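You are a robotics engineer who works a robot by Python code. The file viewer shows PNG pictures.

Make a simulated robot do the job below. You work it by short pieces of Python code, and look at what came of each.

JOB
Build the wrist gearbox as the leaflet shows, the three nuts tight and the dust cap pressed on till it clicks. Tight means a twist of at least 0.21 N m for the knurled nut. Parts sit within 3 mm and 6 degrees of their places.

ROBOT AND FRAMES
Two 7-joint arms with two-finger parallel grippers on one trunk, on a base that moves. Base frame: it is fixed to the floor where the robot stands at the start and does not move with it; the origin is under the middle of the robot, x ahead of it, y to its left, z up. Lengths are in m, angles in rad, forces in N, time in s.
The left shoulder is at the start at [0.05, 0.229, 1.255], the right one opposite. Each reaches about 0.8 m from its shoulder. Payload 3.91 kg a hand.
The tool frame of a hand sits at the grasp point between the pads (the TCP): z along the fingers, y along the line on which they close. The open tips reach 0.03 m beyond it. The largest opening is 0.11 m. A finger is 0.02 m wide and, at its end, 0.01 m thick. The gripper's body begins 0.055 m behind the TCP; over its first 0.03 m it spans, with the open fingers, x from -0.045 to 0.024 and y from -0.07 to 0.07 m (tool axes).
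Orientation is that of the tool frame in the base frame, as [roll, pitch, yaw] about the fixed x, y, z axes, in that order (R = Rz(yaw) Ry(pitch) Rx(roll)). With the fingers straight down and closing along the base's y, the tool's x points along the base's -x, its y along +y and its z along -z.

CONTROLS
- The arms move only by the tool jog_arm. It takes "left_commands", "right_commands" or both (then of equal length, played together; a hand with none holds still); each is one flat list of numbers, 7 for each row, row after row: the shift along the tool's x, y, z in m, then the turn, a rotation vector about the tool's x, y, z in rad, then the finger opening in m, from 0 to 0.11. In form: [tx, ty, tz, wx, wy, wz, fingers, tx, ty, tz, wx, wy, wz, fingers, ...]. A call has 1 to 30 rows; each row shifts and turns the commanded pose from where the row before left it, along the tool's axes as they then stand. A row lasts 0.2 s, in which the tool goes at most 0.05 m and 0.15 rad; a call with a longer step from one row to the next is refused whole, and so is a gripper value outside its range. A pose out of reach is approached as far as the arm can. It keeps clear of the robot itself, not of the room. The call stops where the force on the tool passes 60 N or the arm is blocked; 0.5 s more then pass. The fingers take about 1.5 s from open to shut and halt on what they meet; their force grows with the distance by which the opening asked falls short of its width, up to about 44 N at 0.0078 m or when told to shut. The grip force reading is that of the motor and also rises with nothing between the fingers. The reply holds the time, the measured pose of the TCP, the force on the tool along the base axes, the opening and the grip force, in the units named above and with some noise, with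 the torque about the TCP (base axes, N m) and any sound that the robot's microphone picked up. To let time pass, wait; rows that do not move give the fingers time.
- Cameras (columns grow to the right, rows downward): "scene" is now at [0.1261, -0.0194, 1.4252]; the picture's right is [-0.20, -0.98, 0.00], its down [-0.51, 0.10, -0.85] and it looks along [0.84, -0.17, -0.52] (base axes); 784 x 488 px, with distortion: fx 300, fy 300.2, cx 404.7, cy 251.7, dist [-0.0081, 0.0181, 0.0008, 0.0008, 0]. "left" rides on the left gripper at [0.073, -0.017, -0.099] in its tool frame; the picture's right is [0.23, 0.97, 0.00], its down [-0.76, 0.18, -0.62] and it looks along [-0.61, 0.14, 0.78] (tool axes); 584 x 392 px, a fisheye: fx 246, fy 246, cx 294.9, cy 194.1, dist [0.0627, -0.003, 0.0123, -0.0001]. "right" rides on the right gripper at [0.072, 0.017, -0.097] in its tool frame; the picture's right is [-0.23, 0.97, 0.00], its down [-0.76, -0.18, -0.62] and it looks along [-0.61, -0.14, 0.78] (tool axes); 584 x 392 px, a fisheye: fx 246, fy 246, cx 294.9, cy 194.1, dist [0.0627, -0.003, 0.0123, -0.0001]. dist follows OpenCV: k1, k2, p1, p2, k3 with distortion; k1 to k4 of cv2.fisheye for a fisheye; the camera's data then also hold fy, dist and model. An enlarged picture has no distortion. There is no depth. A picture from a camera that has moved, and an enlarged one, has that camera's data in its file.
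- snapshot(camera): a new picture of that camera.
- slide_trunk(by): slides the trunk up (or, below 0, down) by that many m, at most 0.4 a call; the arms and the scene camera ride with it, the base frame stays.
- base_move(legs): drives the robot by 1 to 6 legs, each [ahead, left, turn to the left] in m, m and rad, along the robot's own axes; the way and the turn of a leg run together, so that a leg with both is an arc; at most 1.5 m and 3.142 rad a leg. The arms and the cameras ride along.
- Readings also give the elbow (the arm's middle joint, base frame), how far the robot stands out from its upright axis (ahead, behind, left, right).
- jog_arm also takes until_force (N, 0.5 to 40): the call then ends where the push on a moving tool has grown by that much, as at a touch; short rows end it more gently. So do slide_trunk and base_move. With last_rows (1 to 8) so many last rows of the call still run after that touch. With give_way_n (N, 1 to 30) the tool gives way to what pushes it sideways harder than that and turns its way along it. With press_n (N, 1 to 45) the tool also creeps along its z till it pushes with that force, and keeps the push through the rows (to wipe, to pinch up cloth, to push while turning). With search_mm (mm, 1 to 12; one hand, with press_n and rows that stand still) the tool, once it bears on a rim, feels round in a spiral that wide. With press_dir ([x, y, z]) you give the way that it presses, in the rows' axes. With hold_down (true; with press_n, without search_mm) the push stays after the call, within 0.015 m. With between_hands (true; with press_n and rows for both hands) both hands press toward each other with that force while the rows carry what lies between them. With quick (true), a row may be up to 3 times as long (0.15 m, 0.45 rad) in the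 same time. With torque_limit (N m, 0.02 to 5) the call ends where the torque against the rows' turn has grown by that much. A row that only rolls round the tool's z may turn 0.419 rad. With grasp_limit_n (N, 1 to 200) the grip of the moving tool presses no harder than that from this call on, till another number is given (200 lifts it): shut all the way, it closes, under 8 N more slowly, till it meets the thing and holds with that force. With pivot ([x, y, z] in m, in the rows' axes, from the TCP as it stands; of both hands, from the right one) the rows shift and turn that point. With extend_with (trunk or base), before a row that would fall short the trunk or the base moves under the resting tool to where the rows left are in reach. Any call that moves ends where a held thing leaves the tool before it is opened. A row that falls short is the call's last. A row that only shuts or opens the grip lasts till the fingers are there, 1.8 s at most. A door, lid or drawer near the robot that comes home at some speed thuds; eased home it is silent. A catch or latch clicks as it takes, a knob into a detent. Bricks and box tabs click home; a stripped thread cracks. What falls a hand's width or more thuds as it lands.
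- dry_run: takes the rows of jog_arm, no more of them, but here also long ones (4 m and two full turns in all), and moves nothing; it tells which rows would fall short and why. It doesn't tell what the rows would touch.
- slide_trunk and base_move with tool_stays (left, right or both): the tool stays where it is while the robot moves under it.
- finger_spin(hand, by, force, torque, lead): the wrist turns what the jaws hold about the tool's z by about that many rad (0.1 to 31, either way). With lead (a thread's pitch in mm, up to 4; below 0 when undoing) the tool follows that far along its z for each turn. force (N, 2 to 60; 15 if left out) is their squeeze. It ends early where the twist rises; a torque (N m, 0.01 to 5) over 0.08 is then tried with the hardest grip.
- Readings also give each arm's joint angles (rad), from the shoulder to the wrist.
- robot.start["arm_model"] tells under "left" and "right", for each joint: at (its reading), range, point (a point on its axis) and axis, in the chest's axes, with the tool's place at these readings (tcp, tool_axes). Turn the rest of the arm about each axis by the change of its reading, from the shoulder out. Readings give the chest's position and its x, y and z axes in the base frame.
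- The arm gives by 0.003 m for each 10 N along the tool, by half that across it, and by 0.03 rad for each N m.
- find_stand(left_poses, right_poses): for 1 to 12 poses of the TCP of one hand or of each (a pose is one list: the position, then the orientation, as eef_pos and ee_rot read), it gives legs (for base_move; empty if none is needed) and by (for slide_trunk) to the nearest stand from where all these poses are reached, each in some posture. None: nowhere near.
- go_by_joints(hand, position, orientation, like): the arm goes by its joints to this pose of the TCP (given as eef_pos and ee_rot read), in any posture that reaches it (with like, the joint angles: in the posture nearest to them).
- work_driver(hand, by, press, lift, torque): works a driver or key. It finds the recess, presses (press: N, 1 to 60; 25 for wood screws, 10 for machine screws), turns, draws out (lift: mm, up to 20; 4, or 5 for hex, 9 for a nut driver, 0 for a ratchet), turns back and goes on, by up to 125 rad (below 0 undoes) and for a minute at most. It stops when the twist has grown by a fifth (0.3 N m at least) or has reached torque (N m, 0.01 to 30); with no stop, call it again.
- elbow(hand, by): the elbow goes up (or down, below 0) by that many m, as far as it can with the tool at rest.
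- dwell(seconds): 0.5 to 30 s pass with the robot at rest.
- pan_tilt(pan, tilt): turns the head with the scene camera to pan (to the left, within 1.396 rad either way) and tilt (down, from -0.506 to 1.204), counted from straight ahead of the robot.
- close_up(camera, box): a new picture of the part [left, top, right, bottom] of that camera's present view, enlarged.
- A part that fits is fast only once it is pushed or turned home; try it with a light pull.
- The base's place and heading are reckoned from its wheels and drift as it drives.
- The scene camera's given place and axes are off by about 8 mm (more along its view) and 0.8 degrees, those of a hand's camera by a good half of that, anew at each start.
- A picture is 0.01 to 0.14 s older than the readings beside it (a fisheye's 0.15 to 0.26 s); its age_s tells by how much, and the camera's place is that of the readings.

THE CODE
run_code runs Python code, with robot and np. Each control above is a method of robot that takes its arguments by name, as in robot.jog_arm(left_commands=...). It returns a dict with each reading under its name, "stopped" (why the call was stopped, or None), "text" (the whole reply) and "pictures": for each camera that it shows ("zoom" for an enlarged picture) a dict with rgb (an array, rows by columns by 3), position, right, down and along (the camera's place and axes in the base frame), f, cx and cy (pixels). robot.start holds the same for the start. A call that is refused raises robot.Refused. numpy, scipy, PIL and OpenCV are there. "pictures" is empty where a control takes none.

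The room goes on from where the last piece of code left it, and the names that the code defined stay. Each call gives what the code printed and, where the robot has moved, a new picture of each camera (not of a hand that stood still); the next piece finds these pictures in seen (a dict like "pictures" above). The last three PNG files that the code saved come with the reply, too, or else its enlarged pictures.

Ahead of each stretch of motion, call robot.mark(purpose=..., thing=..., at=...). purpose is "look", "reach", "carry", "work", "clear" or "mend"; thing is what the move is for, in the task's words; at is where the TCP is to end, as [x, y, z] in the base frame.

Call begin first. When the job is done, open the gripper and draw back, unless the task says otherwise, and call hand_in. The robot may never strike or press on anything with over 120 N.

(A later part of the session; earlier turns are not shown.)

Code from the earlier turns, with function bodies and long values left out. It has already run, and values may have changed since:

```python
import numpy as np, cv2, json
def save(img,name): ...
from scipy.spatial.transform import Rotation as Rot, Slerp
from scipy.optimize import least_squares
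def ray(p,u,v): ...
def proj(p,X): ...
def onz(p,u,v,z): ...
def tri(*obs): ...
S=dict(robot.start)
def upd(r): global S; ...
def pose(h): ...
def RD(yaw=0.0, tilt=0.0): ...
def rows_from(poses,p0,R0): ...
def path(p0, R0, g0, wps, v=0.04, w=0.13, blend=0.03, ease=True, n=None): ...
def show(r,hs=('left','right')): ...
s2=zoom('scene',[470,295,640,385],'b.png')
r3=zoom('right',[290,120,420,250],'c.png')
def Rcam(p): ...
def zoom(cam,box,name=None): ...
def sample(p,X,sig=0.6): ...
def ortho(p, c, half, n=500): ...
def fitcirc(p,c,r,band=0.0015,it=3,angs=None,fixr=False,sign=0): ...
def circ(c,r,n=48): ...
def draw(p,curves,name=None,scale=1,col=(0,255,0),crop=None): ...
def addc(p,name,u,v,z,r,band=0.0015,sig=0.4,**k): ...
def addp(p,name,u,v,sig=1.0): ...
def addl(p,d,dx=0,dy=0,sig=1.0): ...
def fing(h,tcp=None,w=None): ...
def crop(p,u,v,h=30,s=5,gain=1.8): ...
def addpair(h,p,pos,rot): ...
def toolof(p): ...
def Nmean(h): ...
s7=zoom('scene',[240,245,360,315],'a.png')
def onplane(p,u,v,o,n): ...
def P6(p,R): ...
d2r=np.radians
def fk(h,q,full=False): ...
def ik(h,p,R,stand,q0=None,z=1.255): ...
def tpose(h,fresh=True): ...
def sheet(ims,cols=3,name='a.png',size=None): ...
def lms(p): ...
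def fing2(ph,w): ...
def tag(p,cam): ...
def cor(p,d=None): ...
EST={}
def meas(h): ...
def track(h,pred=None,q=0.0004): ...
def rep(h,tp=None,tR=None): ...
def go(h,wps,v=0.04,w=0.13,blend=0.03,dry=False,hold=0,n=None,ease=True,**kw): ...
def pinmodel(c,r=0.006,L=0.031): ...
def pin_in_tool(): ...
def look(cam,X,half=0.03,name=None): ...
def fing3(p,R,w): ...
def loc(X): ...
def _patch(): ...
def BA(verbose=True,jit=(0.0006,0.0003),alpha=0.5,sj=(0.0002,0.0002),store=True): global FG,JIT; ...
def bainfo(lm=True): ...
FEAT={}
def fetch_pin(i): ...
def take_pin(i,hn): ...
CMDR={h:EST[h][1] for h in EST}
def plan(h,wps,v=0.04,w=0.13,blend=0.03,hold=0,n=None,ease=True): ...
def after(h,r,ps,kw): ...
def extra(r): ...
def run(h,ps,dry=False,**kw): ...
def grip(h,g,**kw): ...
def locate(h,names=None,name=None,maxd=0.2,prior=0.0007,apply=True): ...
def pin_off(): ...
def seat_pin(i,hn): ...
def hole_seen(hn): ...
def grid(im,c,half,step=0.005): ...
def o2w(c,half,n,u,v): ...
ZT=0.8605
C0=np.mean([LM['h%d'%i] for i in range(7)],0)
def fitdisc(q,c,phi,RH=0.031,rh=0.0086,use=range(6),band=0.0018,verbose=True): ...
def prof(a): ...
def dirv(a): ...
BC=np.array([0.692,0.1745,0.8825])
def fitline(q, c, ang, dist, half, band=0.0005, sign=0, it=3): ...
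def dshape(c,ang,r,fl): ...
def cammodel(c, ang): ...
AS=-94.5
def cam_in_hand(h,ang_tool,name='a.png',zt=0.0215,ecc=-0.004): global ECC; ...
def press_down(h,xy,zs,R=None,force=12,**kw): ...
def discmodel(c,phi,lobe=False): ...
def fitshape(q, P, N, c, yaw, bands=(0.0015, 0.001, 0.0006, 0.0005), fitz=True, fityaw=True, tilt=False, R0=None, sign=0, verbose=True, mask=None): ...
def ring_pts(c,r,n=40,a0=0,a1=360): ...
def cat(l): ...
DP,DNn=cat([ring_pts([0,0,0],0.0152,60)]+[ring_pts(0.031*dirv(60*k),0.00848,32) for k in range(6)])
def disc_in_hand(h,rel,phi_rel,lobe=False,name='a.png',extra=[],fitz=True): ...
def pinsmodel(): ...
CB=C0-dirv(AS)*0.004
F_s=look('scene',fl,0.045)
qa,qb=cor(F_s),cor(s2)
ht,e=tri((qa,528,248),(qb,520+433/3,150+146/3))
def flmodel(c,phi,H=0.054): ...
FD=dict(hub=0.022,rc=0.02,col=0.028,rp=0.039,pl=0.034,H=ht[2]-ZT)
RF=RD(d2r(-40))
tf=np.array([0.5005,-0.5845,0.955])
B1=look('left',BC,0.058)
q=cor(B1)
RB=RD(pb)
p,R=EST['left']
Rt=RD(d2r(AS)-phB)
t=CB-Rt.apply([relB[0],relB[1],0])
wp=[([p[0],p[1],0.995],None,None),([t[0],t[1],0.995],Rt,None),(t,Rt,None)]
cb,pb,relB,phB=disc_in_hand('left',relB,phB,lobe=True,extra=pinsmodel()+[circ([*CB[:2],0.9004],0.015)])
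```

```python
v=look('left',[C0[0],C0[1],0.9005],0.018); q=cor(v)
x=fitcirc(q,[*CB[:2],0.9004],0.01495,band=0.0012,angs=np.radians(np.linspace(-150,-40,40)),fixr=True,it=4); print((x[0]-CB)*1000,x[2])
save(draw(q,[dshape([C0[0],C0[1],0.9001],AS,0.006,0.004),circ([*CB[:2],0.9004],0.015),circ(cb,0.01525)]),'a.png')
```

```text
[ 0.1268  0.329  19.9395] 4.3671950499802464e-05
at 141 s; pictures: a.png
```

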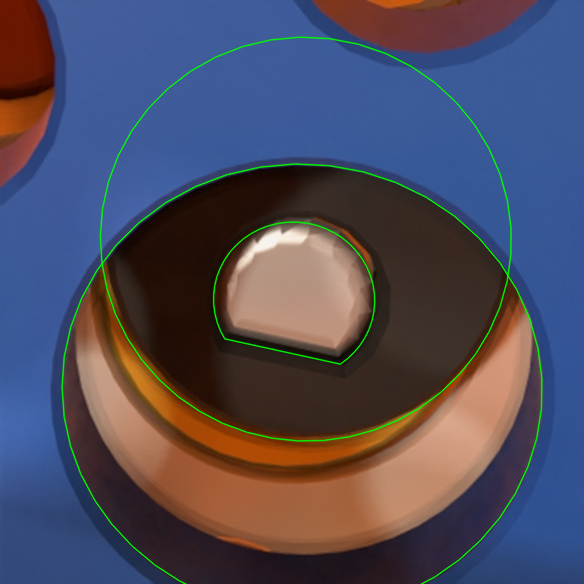

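```python
def aim(h,rel,target,rv):
    Rc=Rot.from_rotvec(rv); p,R=EST[h]; Rn=Rc*R
    return np.array(target)-Rn.apply(rel),Rc*CMDR[h]
xy,Rn=aim('left',relB,CB+[0.0001,0.0003,0],[d2r(0.2),d2r(-0.45),d2r(0.15)])
print(xy,EST['left'][0])
robot.mark(purpose='work',thing='blue disc onto the black cam',at=[xy[0],xy[1],0.922])
press_down('left',xy,[0.9462,0.945,0.9435,0.942,0.940,0.937,0.934,0.9325,0.931,0.929,0.926,0.9235,0.922,0.9205,0.919,0.9175,0.916,0.9145],R=Rn,force=7)
cb,pb,r2_,ph2=disc_in_hand('left',relB,phB,lobe=True); print((cb-CB)*1000,np.degrees(pb)-AS)
```

```text
[ 0.6298 -0.0987  0.9018] [ 0.63   -0.0993  0.9468]
   >> stopped in row 17 (left hand): the force on the tool changed by as much as was asked; the commanded pose now lies on the row's line, as far along as the tool got | 
left t=145.1 est [ 0.6299 -0.0986  0.9226] rot [ -0.05  -0.06 -94.81] F [-0.5, 1.2, -2.6] T [-0.11, 0.09, -0.01] w 0.0977 gf 43.8
    cam-aim [-0.5  1.   8.3] read-aim [ 0.6 -0.7  8. ] rot mrad [-4.7  7.7 -6.6] q [ 1.23  0.28 -1.67  1.74  1.21 -1.44 -0.07]
  shape [ 0.6305 -0.0822  0.9026] yaw -94.62 tilt [-1.95 -0.34] med 0.192 inl 0.43
  in tool [16.44 -0.71 20.05] phi rel 0.2
[-0.3124  0.9223 22.1169] -0.11534852084416514
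at 145 s; pictures: scene, left, a.png
```

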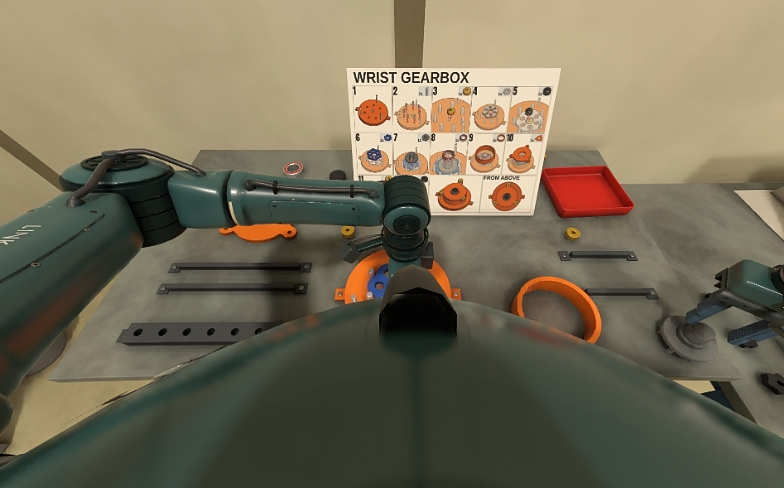

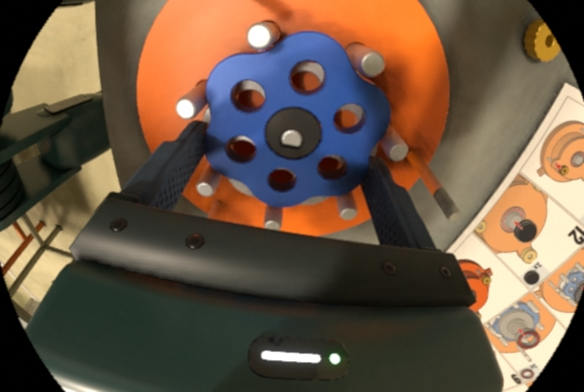

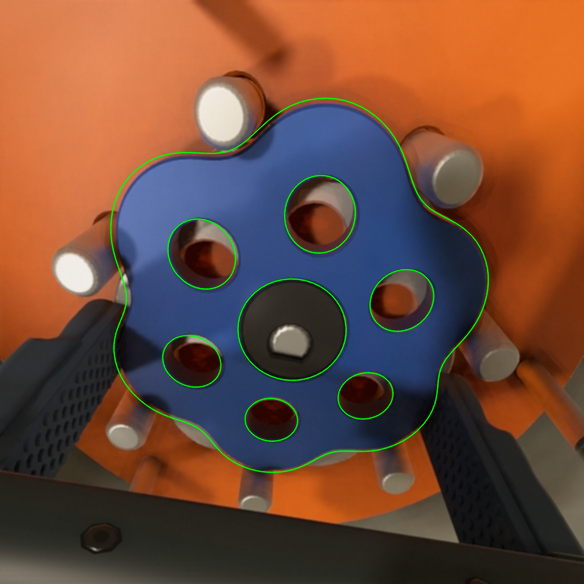

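```python
Rb1=zoom('left',[0,0,150,220]); 
p,R=EST['left']; robot.mark(purpose='clear',thing='blue disc',at=[0.80,0.20,1.01]); grip('left',0.106)
p,R=EST['left']
go('left',[([p[0],p[1],1.0],None,0.106),([0.80,0.20,1.01],RD(d2r(-30)),0.065)],blend=0.035)
track('right',EST['right'][0],0.0002)
F1=look('right',[0.5005,-0.5845,0.89],0.05); F2=look('scene',[0.5005,-0.5845,0.88],0.05)
ht=np.array([0.5005,-0.5845,0.9145]); FD=dict(hub=0.023,rc=0.02,col=0.029,rp=0.039,pl=0.035,H=0.054)
ims=[]
for v in(F1,F2):
    q=cor(v); q['rgb']=np.clip(q['rgb']*1.4,0,255).astype(np.uint8); ims.append(draw(q,flmodel(ht,d2r(-2))))
sheet(ims,2,'a.png'); save(Rb1['rgb'],'b.png')
```

```text
left t=145.7 est [ 0.6299 -0.0989  0.9226] rot [  0.32  -0.5  -94.83] F [-0.2, -0.2, -0.5] T [0.01, -0.01, -0.03] w 0.1066 gf 0.0
    cam-aim [-0.5 -0.3  0. ] read-aim [ 0.4 -0.8 -0. ] rot mrad [-5.8 -1.1 -7. ] q [ 1.23  0.28 -1.68  1.74  1.2  -1.44 -0.06]
left t=149.0 est [0.7996 0.1998 1.0088] rot [ -0.47  -0.07 -30.02] F [-0.3, 1.1, -0.8] T [-0.01, 0.01, -0.01] w 0.0655 gf 0.1
    cam-aim [-1.  -0.7 -1.6] read-aim [-0.3  0.  -2.8] rot mrad [-8.2  1.  -0.4] q [ 1.35  0.88 -1.43  1.46  1.44 -1.52  0.12]
at 149 s; pictures: scene, left, a.png, b.png
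```

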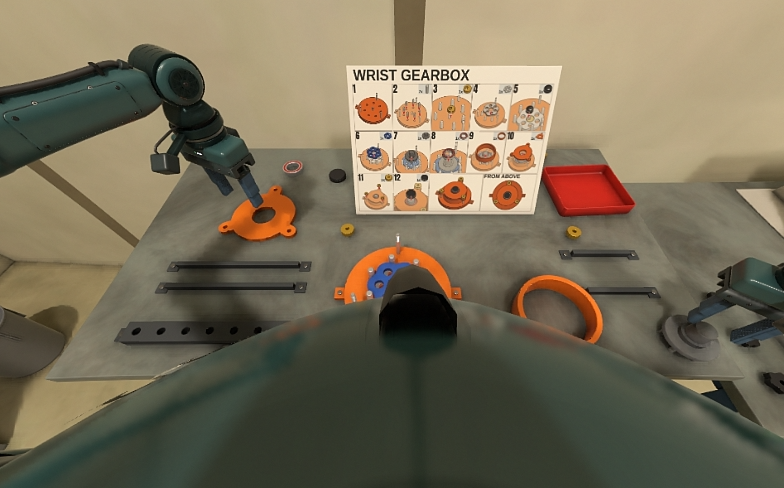

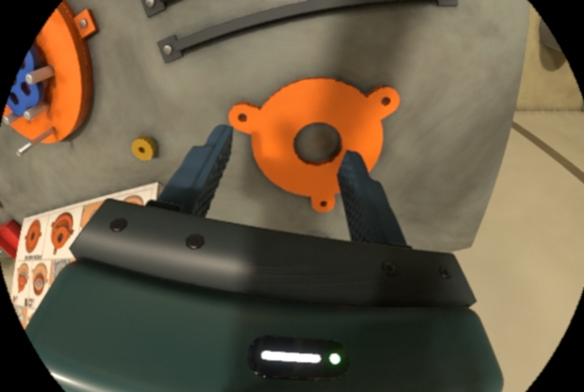

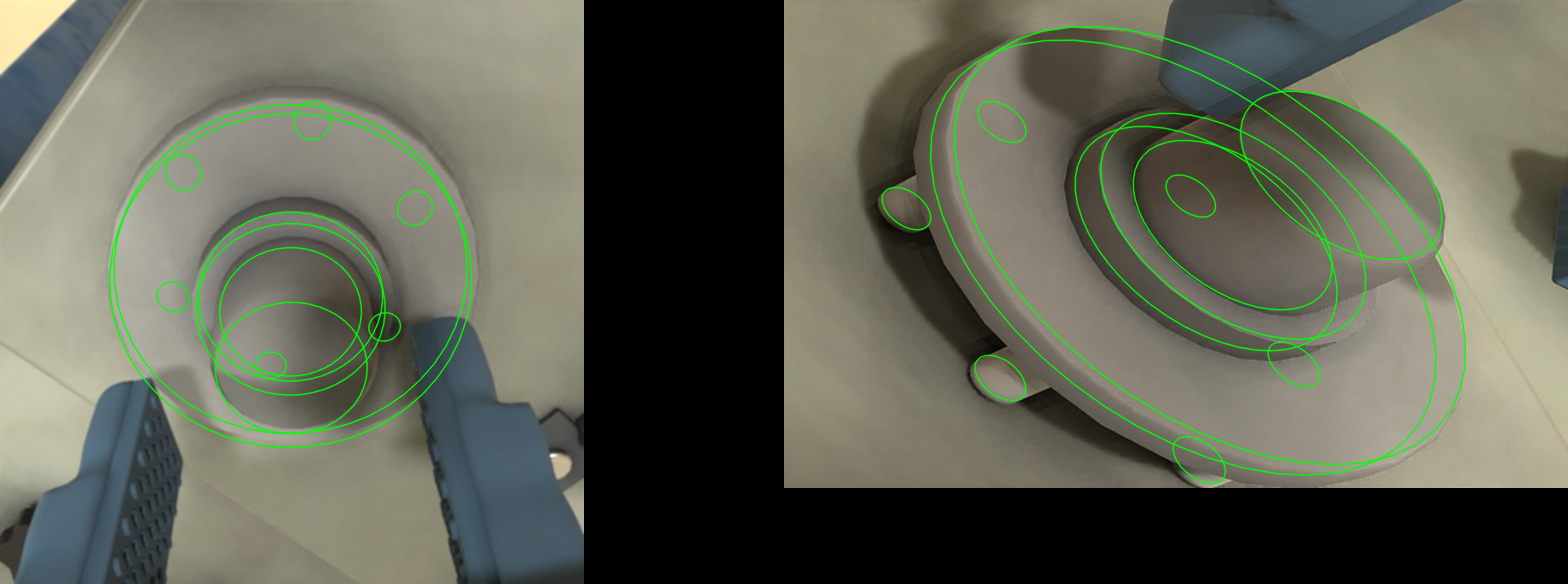

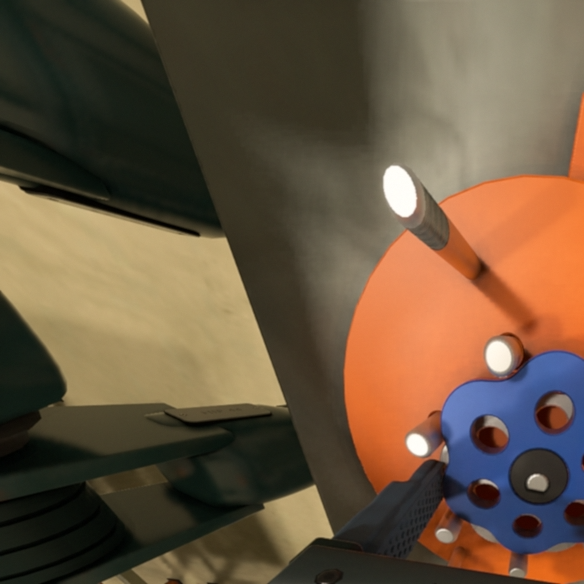

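```python
FT_=[look('scene',np.array([0.5005,-0.5845,ZT+0.003])+0.031*dirv(a),0.014) for a in(58,118,178)]
ims=[]
for v,a in zip(FT_,(58,118,178)):
    q=cor(v); c=np.array([0.5005,-0.5845,ZT])+0.031*dirv(a)
    ims.append(np.clip(ortho(q,c,0.012,480)*1.8,0,255).astype(np.uint8))
q=cor(F2)
ims.append(np.clip(ortho(q,[0.5005,-0.5845,0.8855],0.048,480)*1.5,0,255).astype(np.uint8))
ims.append(np.clip(ortho(cor(F1),[0.5005,-0.5845,0.8855],0.048,480)*1.5,0,255).astype(np.uint8))
ims.append(np.clip(ortho(cor(F1),[0.5005,-0.5845,0.9145],0.024,480)*1.5,0,255).astype(np.uint8))
sheet([grid(i,0,h,s) for i,h,s in zip(ims,[.012]*3+[.048,.048,.024],[.001]*3+[.01,.01,.005])],3)
```

```text
at 149 s; pictures: a.png
```

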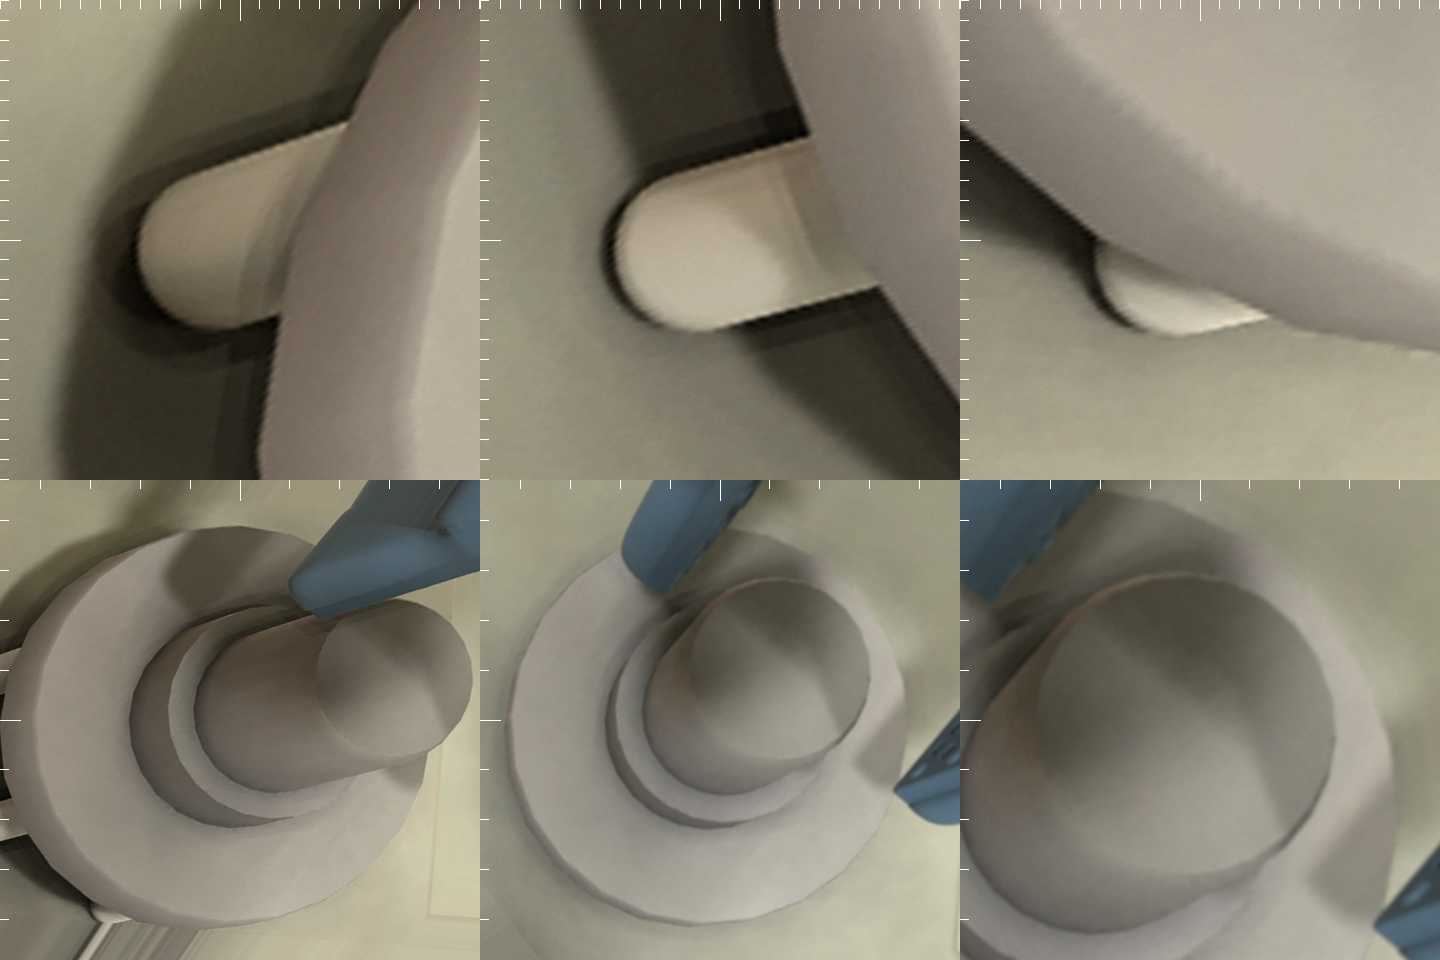

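```python
def flange_phase(c0,zb,angs,cam='scene',phi0=-2,show=False):
    pts=[];ims=[]
    for a in angs:
        X=np.array([c0[0],c0[1],zb])+0.031*dirv(a); q=cor(look(cam,X+[0,0,0.002],0.014)); yaw=np.degrees(np.arctan2(*(q['position']-X)[1::-1]))
        rel=((a-yaw+180)%360-180); rng=(-88,88) if abs(rel)<50 else ((0,88) if rel>0 else (-88,0))
        best=min([fitcirc(q,X+[dx,dy,0],0.00395,band=0.0008,angs=np.radians(yaw+np.linspace(*rng,40)),fixr=True,it=4,sign=-1) for dx in(-.001,0,.001) for dy in(-.001,0,.001)],key=lambda x:x[2])
        pts.append(best[0][:2]); ims.append(draw(q,[circ(best[0],0.004)])); print(a,best[0],round(best[2]*1000,3))
    pts=np.array(pts); A=np.radians(np.array(angs)-phi0)
    s=least_squares(lambda x:(x[:2]+0.031*np.stack([np.cos(A+x[2]),np.sin(A+x[2])],1)-pts).ravel()*1000,[c0[0],c0[1],d2r(phi0)])
    print('centre',s.x[:2],'phi',np.degrees(s.x[2]),s.fun); sheet(ims,3,size=500); return s.x
x=flange_phase([0.5,-0.5833],ZT,(58,118,178))
q=cor(F1); print(fitcirc(q,[0.5003,-0.583,0.9145],0.0149,band=0.0008,angs=np.radians(np.linspace(-130,50,40)))[:3])
print(fitcirc(q,[0.5003,-0.583,0.8855],0.0395,band=0.0008)[:3])
q=cor(F2); print(fitcirc(q,[0.5003,-0.584,0.9145],0.0149,band=0.0008)[:3]); print(fitcirc(q,[0.5003,-0.5833,0.8855],0.0395,band=0.0008)[:3])
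```

```text
58 [ 0.5164 -0.5571  0.8605] 0.012
118 [ 0.4854 -0.5558  0.8605] 0.011
178 [ 0.47   -0.5832  0.8605] 0.002
centre [ 0.5007 -0.5834] phi -0.6534441972416118 [ 0.1077  0.341   0.1667 -0.5492 -0.2744  0.2082]
(array([ 0.4994, -0.5827,  0.9145]), np.float64(0.015372549667688334), 7.04344633780567e-05)
(array([ 0.4995, -0.5823,  0.8855]), np.float64(0.0394445066634936), 0.00010100426128139758)
(array([ 0.5001, -0.5844,  0.9145]), np.float64(0.014786275883711902), 4.6718651013759674e-05)
(array([ 0.4998, -0.5832,  0.8855]), np.float64(0.03947368223264558), 0.0001444723468111836)
at 149 s; pictures: a.png
```

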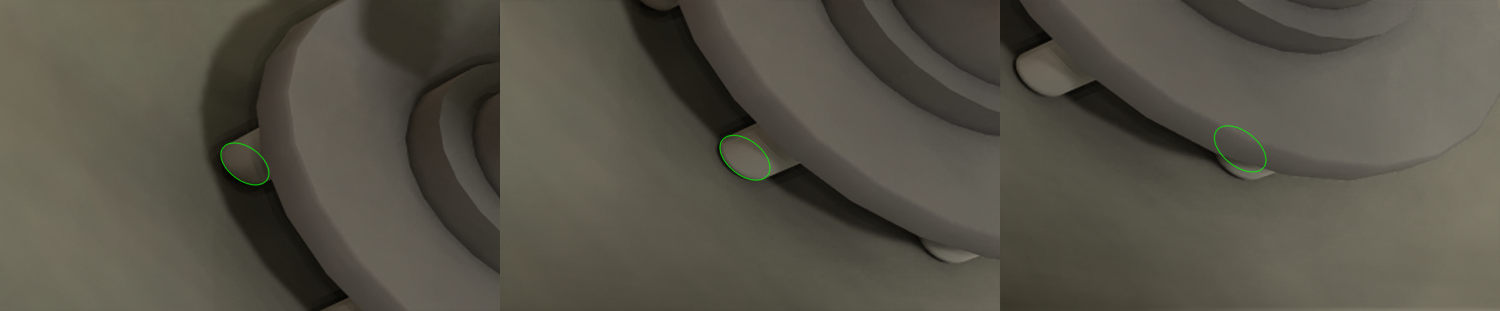

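```python
t=np.array([0.4997,-0.5826,0.927]); robot.mark(purpose='reach',thing='output flange',at=list(t))
go('right',[(t,RF,0.042)],v=0.015); grip('right',0.022)
x=flange_phase([0.4998,-0.5833],ZT,(58,118))
p,R=EST['right']; v=look('right',p+[0,0,-0.03],0.045); q=cor(v)
yaw=-40
for z,r,an in((0.9138,0.0149,np.r_[np.linspace(-45,45,20),np.linspace(135,225,20)]),(0.891,0.0199,np.linspace(130,230,30)),(0.8855,0.0397,np.linspace(90,270,60))):
    c,rr,e,_=fitcirc(q,[p[0],p[1],z],r,band=0.001,angs=np.radians(yaw+an),it=4); print(z,R.inv().apply(c-p)*1000,rr,e)
q['rgb']=np.clip(q['rgb']*1.5,0,255).astype(np.uint8); FD['rp']=0.0398
save(draw(q,flmodel([p[0],p[1],0.914],d2r(-2.3))),'b.png')
```

```text
right t=150.1 est [ 0.5    -0.5824  0.9272] rot [  0.03  -0.11 -39.99] F [0.0, -0.8, 1.0] T [0.0, 0.02, -0.01] w 0.0413 gf 0.0
    cam-aim [ 1.  -0.2  1. ] read-aim [0.8 1.4 0.4] rot mrad [-0.2 -2.   0.1] q [ 1.1   1.72 -1.64  1.94 -1.71  1.05 -2.26]
right t=150.9 est [ 0.5001 -0.5823  0.9273] rot [ -0.01  -0.1  -40.  ] F [0.0, -0.6, 0.6] T [-0.05, -0.1, -0.02] w 0.031 gf 41.3
    cam-aim [ 0.8 -0.4  0.5] read-aim [ 0.5  1.3 -0. ] rot mrad [-0.7 -1.6 -0.1] q [ 1.1   1.72 -1.64  1.94 -1.71  1.05 -2.26]
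58 [ 0.5166 -0.5567  0.8605] 0.013
118 [ 0.4855 -0.5555  0.8605] 0.019
centre [ 0.5    -0.5829] phi -2.2291210794210317 [-0.0407  0.0016  0.0407 -0.0016]
0.9138 [-1.0783 -0.4134 13.4743] 0.014933162198448317 7.651954576372993e-05
0.891 [-1.3386 -0.4077 36.2748] 0.02145407493193067 4.215051004011726e-05
0.8855 [ 0.6465 -0.0218 41.7717] 0.03928801529208448 9.182745024446937e-05
at 151 s; pictures: scene, right, a.png, b.png
```

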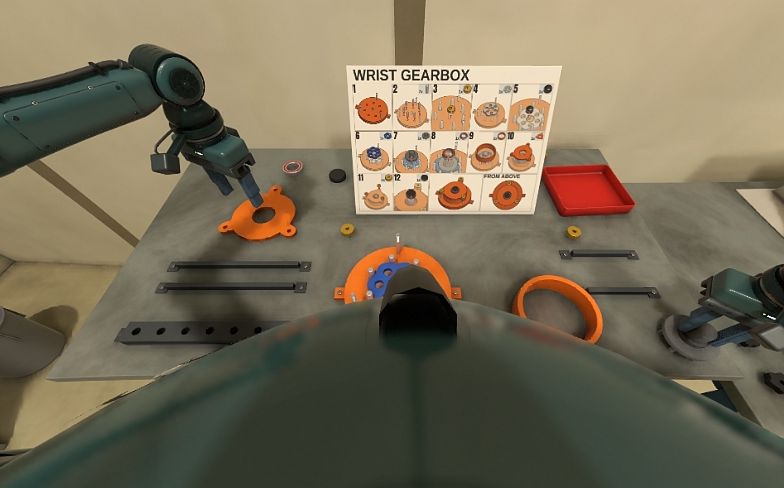

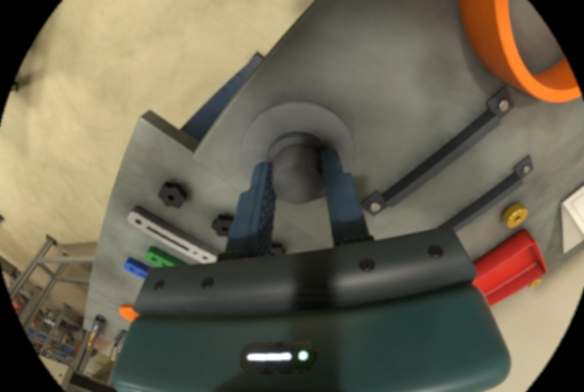

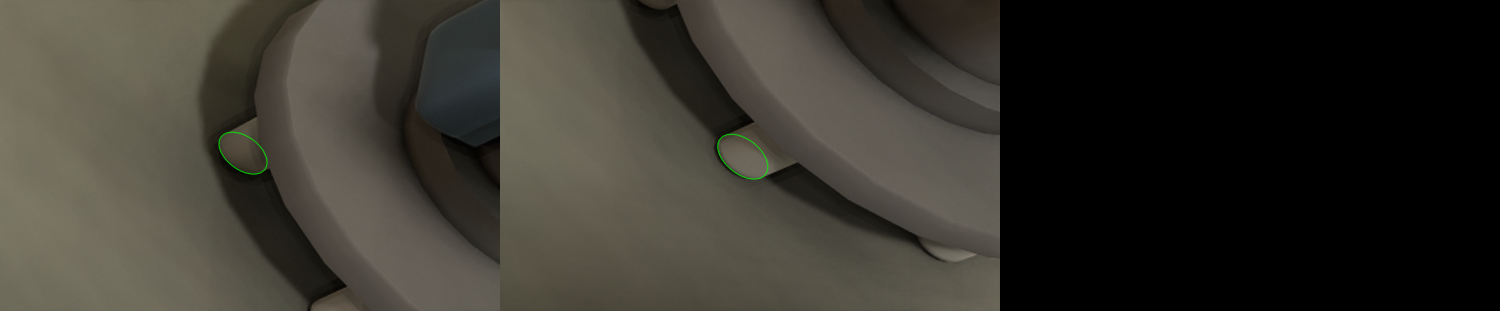

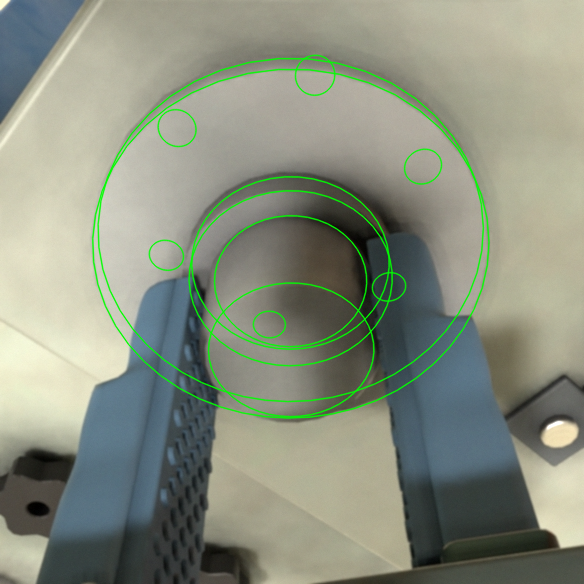

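```python
p,R=EST['right']; relF=np.array([0.0004,0,0]); phF=-2.25+40.0
Rt=RD(d2r(AS+120-phF)); t=C0-Rt.apply(relF); t[2]=0.9725
robot.mark(purpose='carry',thing='output flange',at=list(t))
go('right',[([p[0],p[1],1.03],None,None),([t[0],t[1],1.03],Rt,None),(t,Rt,None)],v=0.035,blend=0.04,hold=2)
locate('right',name='b.png')
p,R=EST['right']; v=look('right',p+[0,0,-0.04],0.055); q=cor(v); yaw=np.degrees((R*RD().inv()).as_rotvec()[2])
c,rr,e,_=fitcirc(q,p+R.apply([0.0004,0,0.0418]),0.0394,band=0.001,angs=np.radians(yaw+np.linspace(70,290,60)),it=4); print(R.inv().apply(c-p)*1000,rr,e)
top=p+R.apply([0.0004,0,0.0133]); FD['rp']=0.0394; FD['rc']=0.021; FD['H']=0.0535
track('left',EST['left'][0],0.0002); locate('left',maxd=0.3)
v2=look('left',[C0[0],C0[1],0.915],0.04)
mdl=flmodel(top,d2r(yaw+phF))
sheet([draw(q,mdl),draw(cor(v2),mdl[3:]) if v2 else q['rgb']],2)
```

```text
right t=155.8 est [ 0.6305 -0.0873  0.9722] rot [  0.07  -0.24 -12.03] F [-0.1, -0.1, -5.7] T [0.01, 0.0, -0.03] w 0.031 gf 42.0
    cam-aim [-0.2 -0.9 -0.6] read-aim [-1.4  0.3 -0.5] rot mrad [ 0.8 -4.3  3.9] q [ 1.25  0.25 -1.53  1.78 -1.88  1.6  -1.49]
  locate right shift mm [-0.27  0.66 -0.3 ] studL[-0.6  0.5] studR[-0.3  0.7] q0[-0.3  0.9] q2[-0.8  0.5] q5[0.  0.5] q6[-0.2  1.2]
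[ 0.3757 -0.0842 41.8   ] 0.03957781211396463 0.00014182172223770398
  locate left shift mm [ 0.65  0.27 -0.76] studF[1.  2.7] q2[1.1 0.9] q3[0.8 2.2]
at 156 s; pictures: scene, right, b.png, a.png
```

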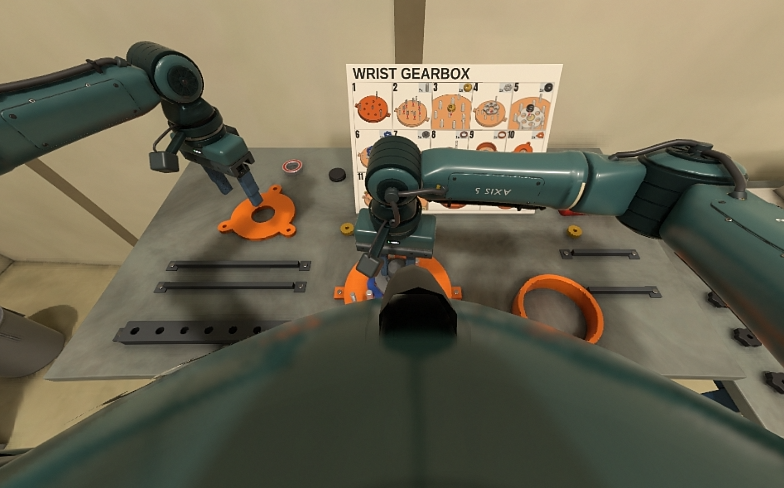

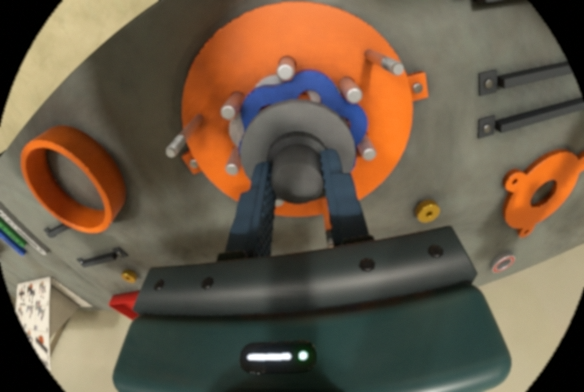

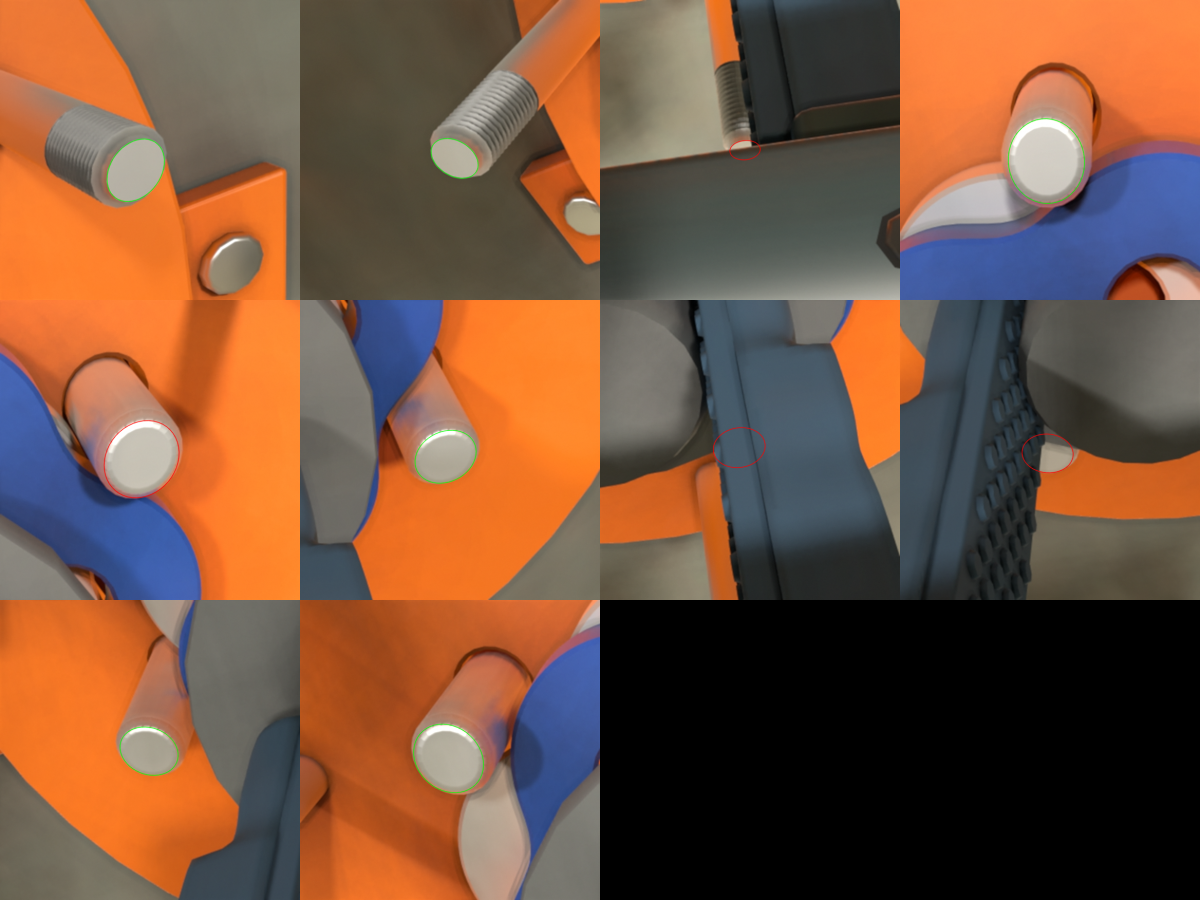

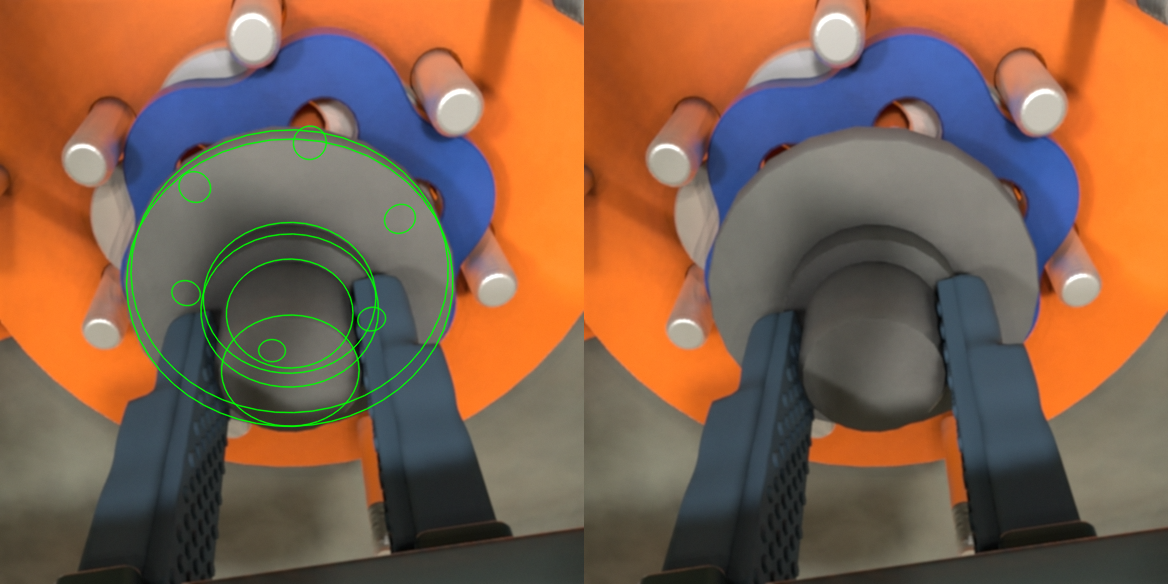

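```python
xy,Rn=aim('right',[0.0002,0,0.06],C0,[0,d2r(0.15),d2r(-0.15)]); print(xy,EST['right'][0])
robot.mark(purpose='work',thing='output flange into the discs',at=[xy[0],xy[1],0.948])
press_down('right',xy,[0.9705,0.9685,0.9665,0.964,0.961,0.9585,0.9565,0.954,0.951,0.949,0.947,0.945,0.943,0.941,0.939],R=Rn,force=8)
```

```text
[ 0.6306 -0.0872  0.9405] [ 0.6302 -0.0867  0.9719]
   >> stopped in row 12 (right hand): the force on the tool changed by as much as was asked; the commanded pose now lies on the row's line, as far along as the tool got | 
right t=158.7 est [ 0.6319 -0.088   0.9503] rot [  0.01  -0.16 -12.54] F [-0.4, 0.2, -5.2] T [-0.02, 0.02, 0.0] w 0.031 gf 41.5
    cam-aim [ 0.7 -1.6 11.6] read-aim [ 1.8 -0.1 11.1] rot mrad [-0.1 -5.4 -2.5] q [ 1.22  0.25 -1.56  1.76 -1.92  1.56 -1.49]
at 159 s; pictures: scene, right
```

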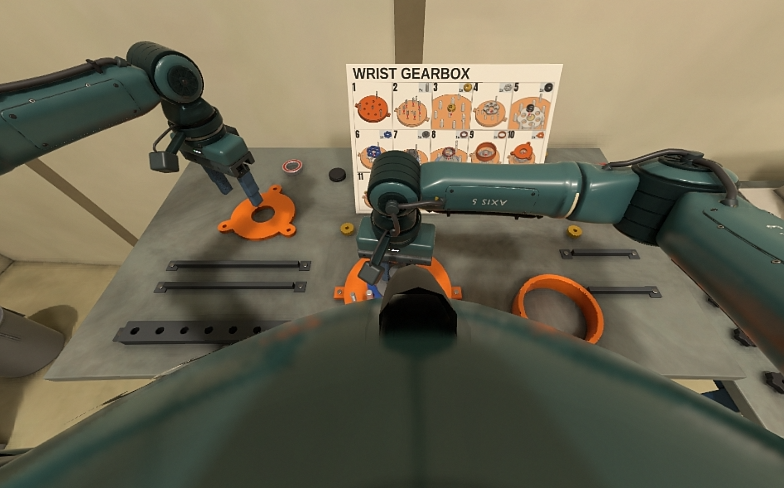

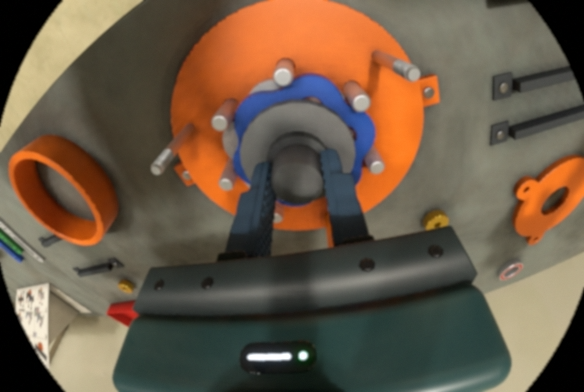

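```python
rg=np.array([0.563,-0.376,0.895])
RS=look('scene',rg-[0,0,0.015],0.075); q=cor(RS)
ims=[grid(ortho(q,rg,0.09,600),0,0.09,0.01),grid(ortho(cor(r3),rg,0.09,600),0,0.09,0.01)]
cv0=np.array([0.866,0.217,0.867]); CV=look('left',cv0,0.115); CS=look('scene',cv0,0.1)
ims+=[grid(ortho(cor(CV),cv0,0.11,600),0,0.11,0.01),grid(ortho(cor(CS),cv0,0.11,600),0,0.11,0.01)]
sheet(ims,2,'a.png')
be=np.array([1.033,0.168,0.869]); cp=np.array([0.993,0.047,0.871])
BS=look('scene',be,0.03); PS=look('scene',cp,0.03); sheet([BS['rgb'],np.clip(PS['rgb']*1.8,0,255).astype(np.uint8)],2,'b.png')
```

```text
at 159 s; pictures: a.png, b.png
```

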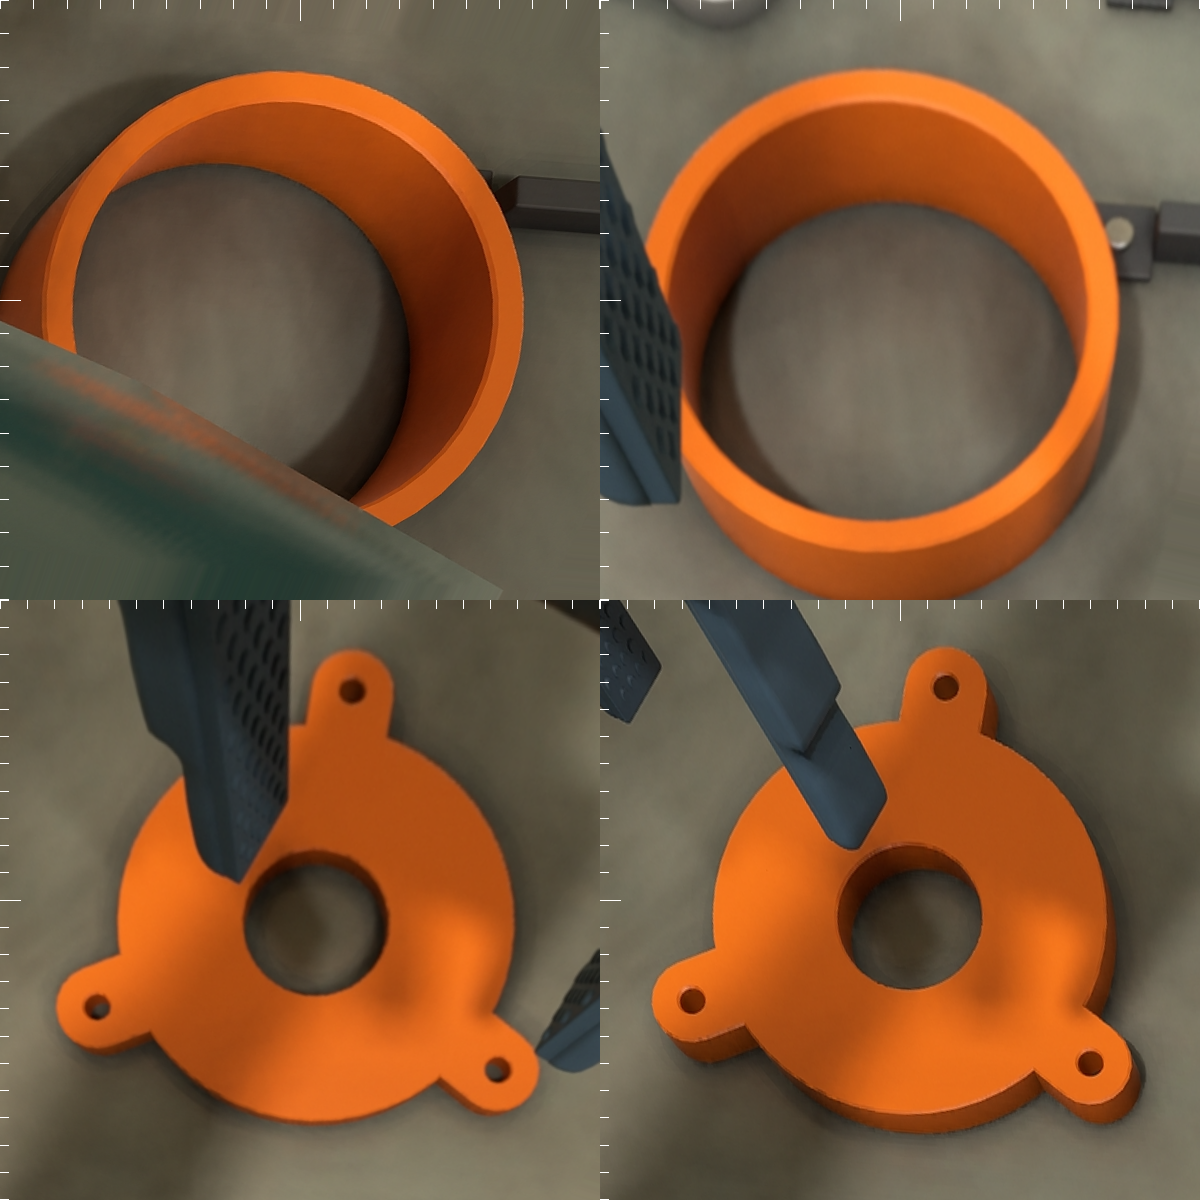

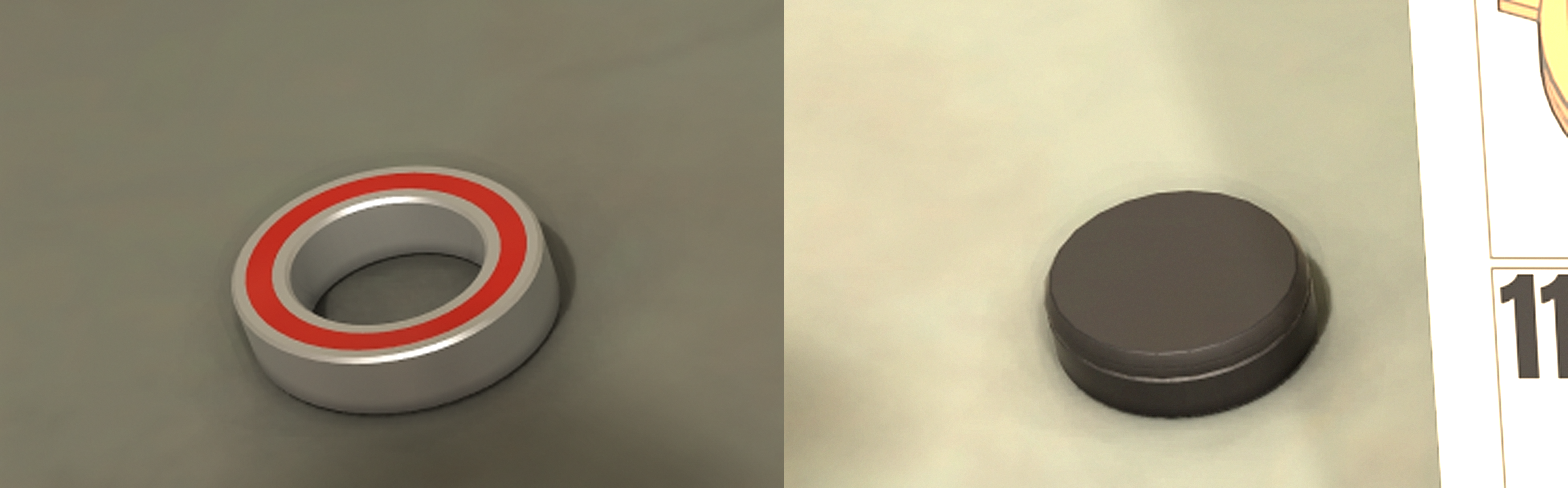

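```python
def two(pa,pb,c,r,band=0.0015,**k):
    c=np.array(c,float)
    for _ in range(2):
        qa,qb=cor(pa),cor(pb); a=fitcirc(qa,c,r,band=band,it=4,**k); b=fitcirc(qb,c,r,band=band,it=4,**k)
        c,e=tri((qa,*proj(qa,a[0])[0]),(qb,*proj(qb,b[0])[0])); r=(a[1]+b[1])/2
    print(c,'r',round(a[1]*1000,2),round(b[1]*1000,2),'e',np.round(e*1000,2)); return c,r
print('ring'); RC,ro=two(RS,s2,[0.5598,-0.371,0.895],0.0715); two(RS,s2,RC,0.0632)
print(fitcirc(cor(RS),[*RC[:2],ZT],0.063,band=0.003,angs=np.radians(np.linspace(-110,20,40)),fixr=True)[:3])
print('cover'); CC,rc=two(CV,CS,[0.8585,0.2115,0.868],0.0263,band=0.002)
print('bearing'); bc=onz(cor(BS),386,261,0.871); print(bc); BE,rb=two(BS,s7,bc,0.023,band=0.001); two(BS,s7,BE,0.019,band=0.001)
print(fitcirc(cor(BS),[*BE[:2],ZT],0.026,band=0.002,angs=np.radians(np.linspace(120,280,40)))[:3])
print('cap'); pc=onz(cor(PS),1172-784,271,0.873); print(pc); CP,rp=two(PS,s7,pc,0.0195,band=0.001)
print(fitcirc(cor(PS),[*CP[:2],ZT],0.02,band=0.002,angs=np.radians(np.linspace(120,270,40)))[:3])
L=[P6([*BE[:2],0.892],RD(d2r(-10))),P6([*CP[:2],0.892],RD(d2r(-90))),P6([*C0[:2],0.95],RD(d2r(-40)))]
Rr=[P6([0.56,-0.44,0.91],RD(0)),P6([0.655,-0.15,0.93],RD(d2r(21)))]
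print(robot.find_stand(left_poses=L)['text']); print(robot.find_stand(left_poses=L,right_poses=Rr)['text']); print(S['robot x, y, heading'])
```

```text
ring
[ 0.5587 -0.3697  0.8966] r 72.17 72.07 e [0.17 0.17]
[ 0.5588 -0.3698  0.8964] r 62.94 62.83 e [0.17 0.17]
(array([ 0.5584, -0.3695,  0.8605]), 0.063, 3.989186087217933e-05)
cover
[0.8557 0.2113 0.8708] r 26.33 26.36 e [0.1 0.1]
bearing
[1.0257 0.1676 0.871 ]
[1.0261 0.1674 0.8707] r 23.45 23.4 e [0.33 0.33]
[1.0258 0.1673 0.871 ] r 19.07 19.05 e [0.32 0.32]
(array([1.0249, 0.1671, 0.8605]), np.float64(0.025757531008812923), 3.085411116236954e-05)
cap
[0.9852 0.0476 0.873 ]
[0.9873 0.0476 0.8714] r 20.36 20.28 e [0.29 0.29]
(array([0.9872, 0.0474, 0.8605]), np.float64(0.02346284858167293), 6.422311376779594e-05)
legs: [[0.0, 0.15, 0.0], [0.0, 0.0, -1.047]]
by: -0.1
legs: None
by: None
[0.2587, -0.0666, -0.078]
at 159 s; pictures: scene
```

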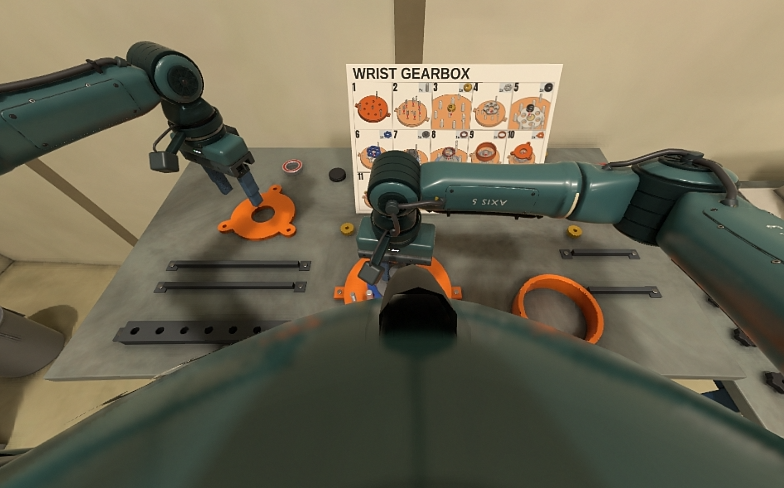

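```python
p,R=EST['right']; robot.mark(purpose='clear',thing='output flange',at=list(p)); grip('right',0.042)
upd(robot.dwell(seconds=0.5)); track('right',EST['right'][0],0.0002); locate('right')
p,R=EST['right']; v=look('right',[C0[0],C0[1],0.91],0.055); q=cor(v)
c,rr,e,_=fitcirc(q,[C0[0],C0[1],0.9076],0.0395,band=0.001,angs=np.radians(-12+np.linspace(70,290,60)),it=4); print('flange plate',c,(c-C0)*1000,rr,e); FLC=c
save(draw(q,[circ(c,rr),circ([c[0],c[1],0.9011],0.0395)]),'a.png')
RR_=RD(d2r(0)); tr=np.array([RC[0],RC[1],0])+dirv(-90)*0.0674; tr[2]=0.955
robot.mark(purpose='reach',thing='housing ring',at=list(tr))
go('right',[([p[0],p[1],1.0],None,0.042),([tr[0],tr[1],0.995],RR_,0.028),(tr,RR_,0.028)],blend=0.03)
```

```text
right t=159.3 est [ 0.632  -0.0879  0.9505] rot [  0.03  -0.16 -12.54] F [-0.3, 0.7, -0.2] T [0.03, 0.0, 0.01] w 0.0419 gf 0.1
    cam-aim [-0.2 -0.5  0.5] read-aim [0.7 1.  0.1] rot mrad [ 0.2 -5.5 -2.4] q [ 1.22  0.25 -1.56  1.75 -1.92  1.56 -1.49]
  locate right shift mm [-0.33  0.87 -0.02] studL[-0.6  0.7] studR[-0.3  0.7] q0[-0.4  1.1] q1[-0.3  1. ] q2[-0.5  0.7] q3[-0.5  1. ] q4[-0.3  0.8] q5[0.1 0.5] q6[-0.2  1.2]
flange plate [ 0.6319 -0.0875  0.9076] [ 1.3887 -0.3753 27.1395] 0.03994024700910176 0.00011823551627247741
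right t=163.2 est [ 0.5591 -0.4378  0.9556] rot [ 0.07 -0.16 -0.14] F [0.1, 0.0, 0.9] T [0.03, -0.01, 0.02] w 0.0279 gf 0.0
    cam-aim [ 0.1 -2.7  1.5] read-aim [ 1.5 -0.2  1. ] rot mrad [ 1.3 -2.9 -2.4] q [ 1.13  1.42 -1.49  2.17 -1.84  1.31 -2.44]
at 163 s; pictures: scene, right, a.png
```

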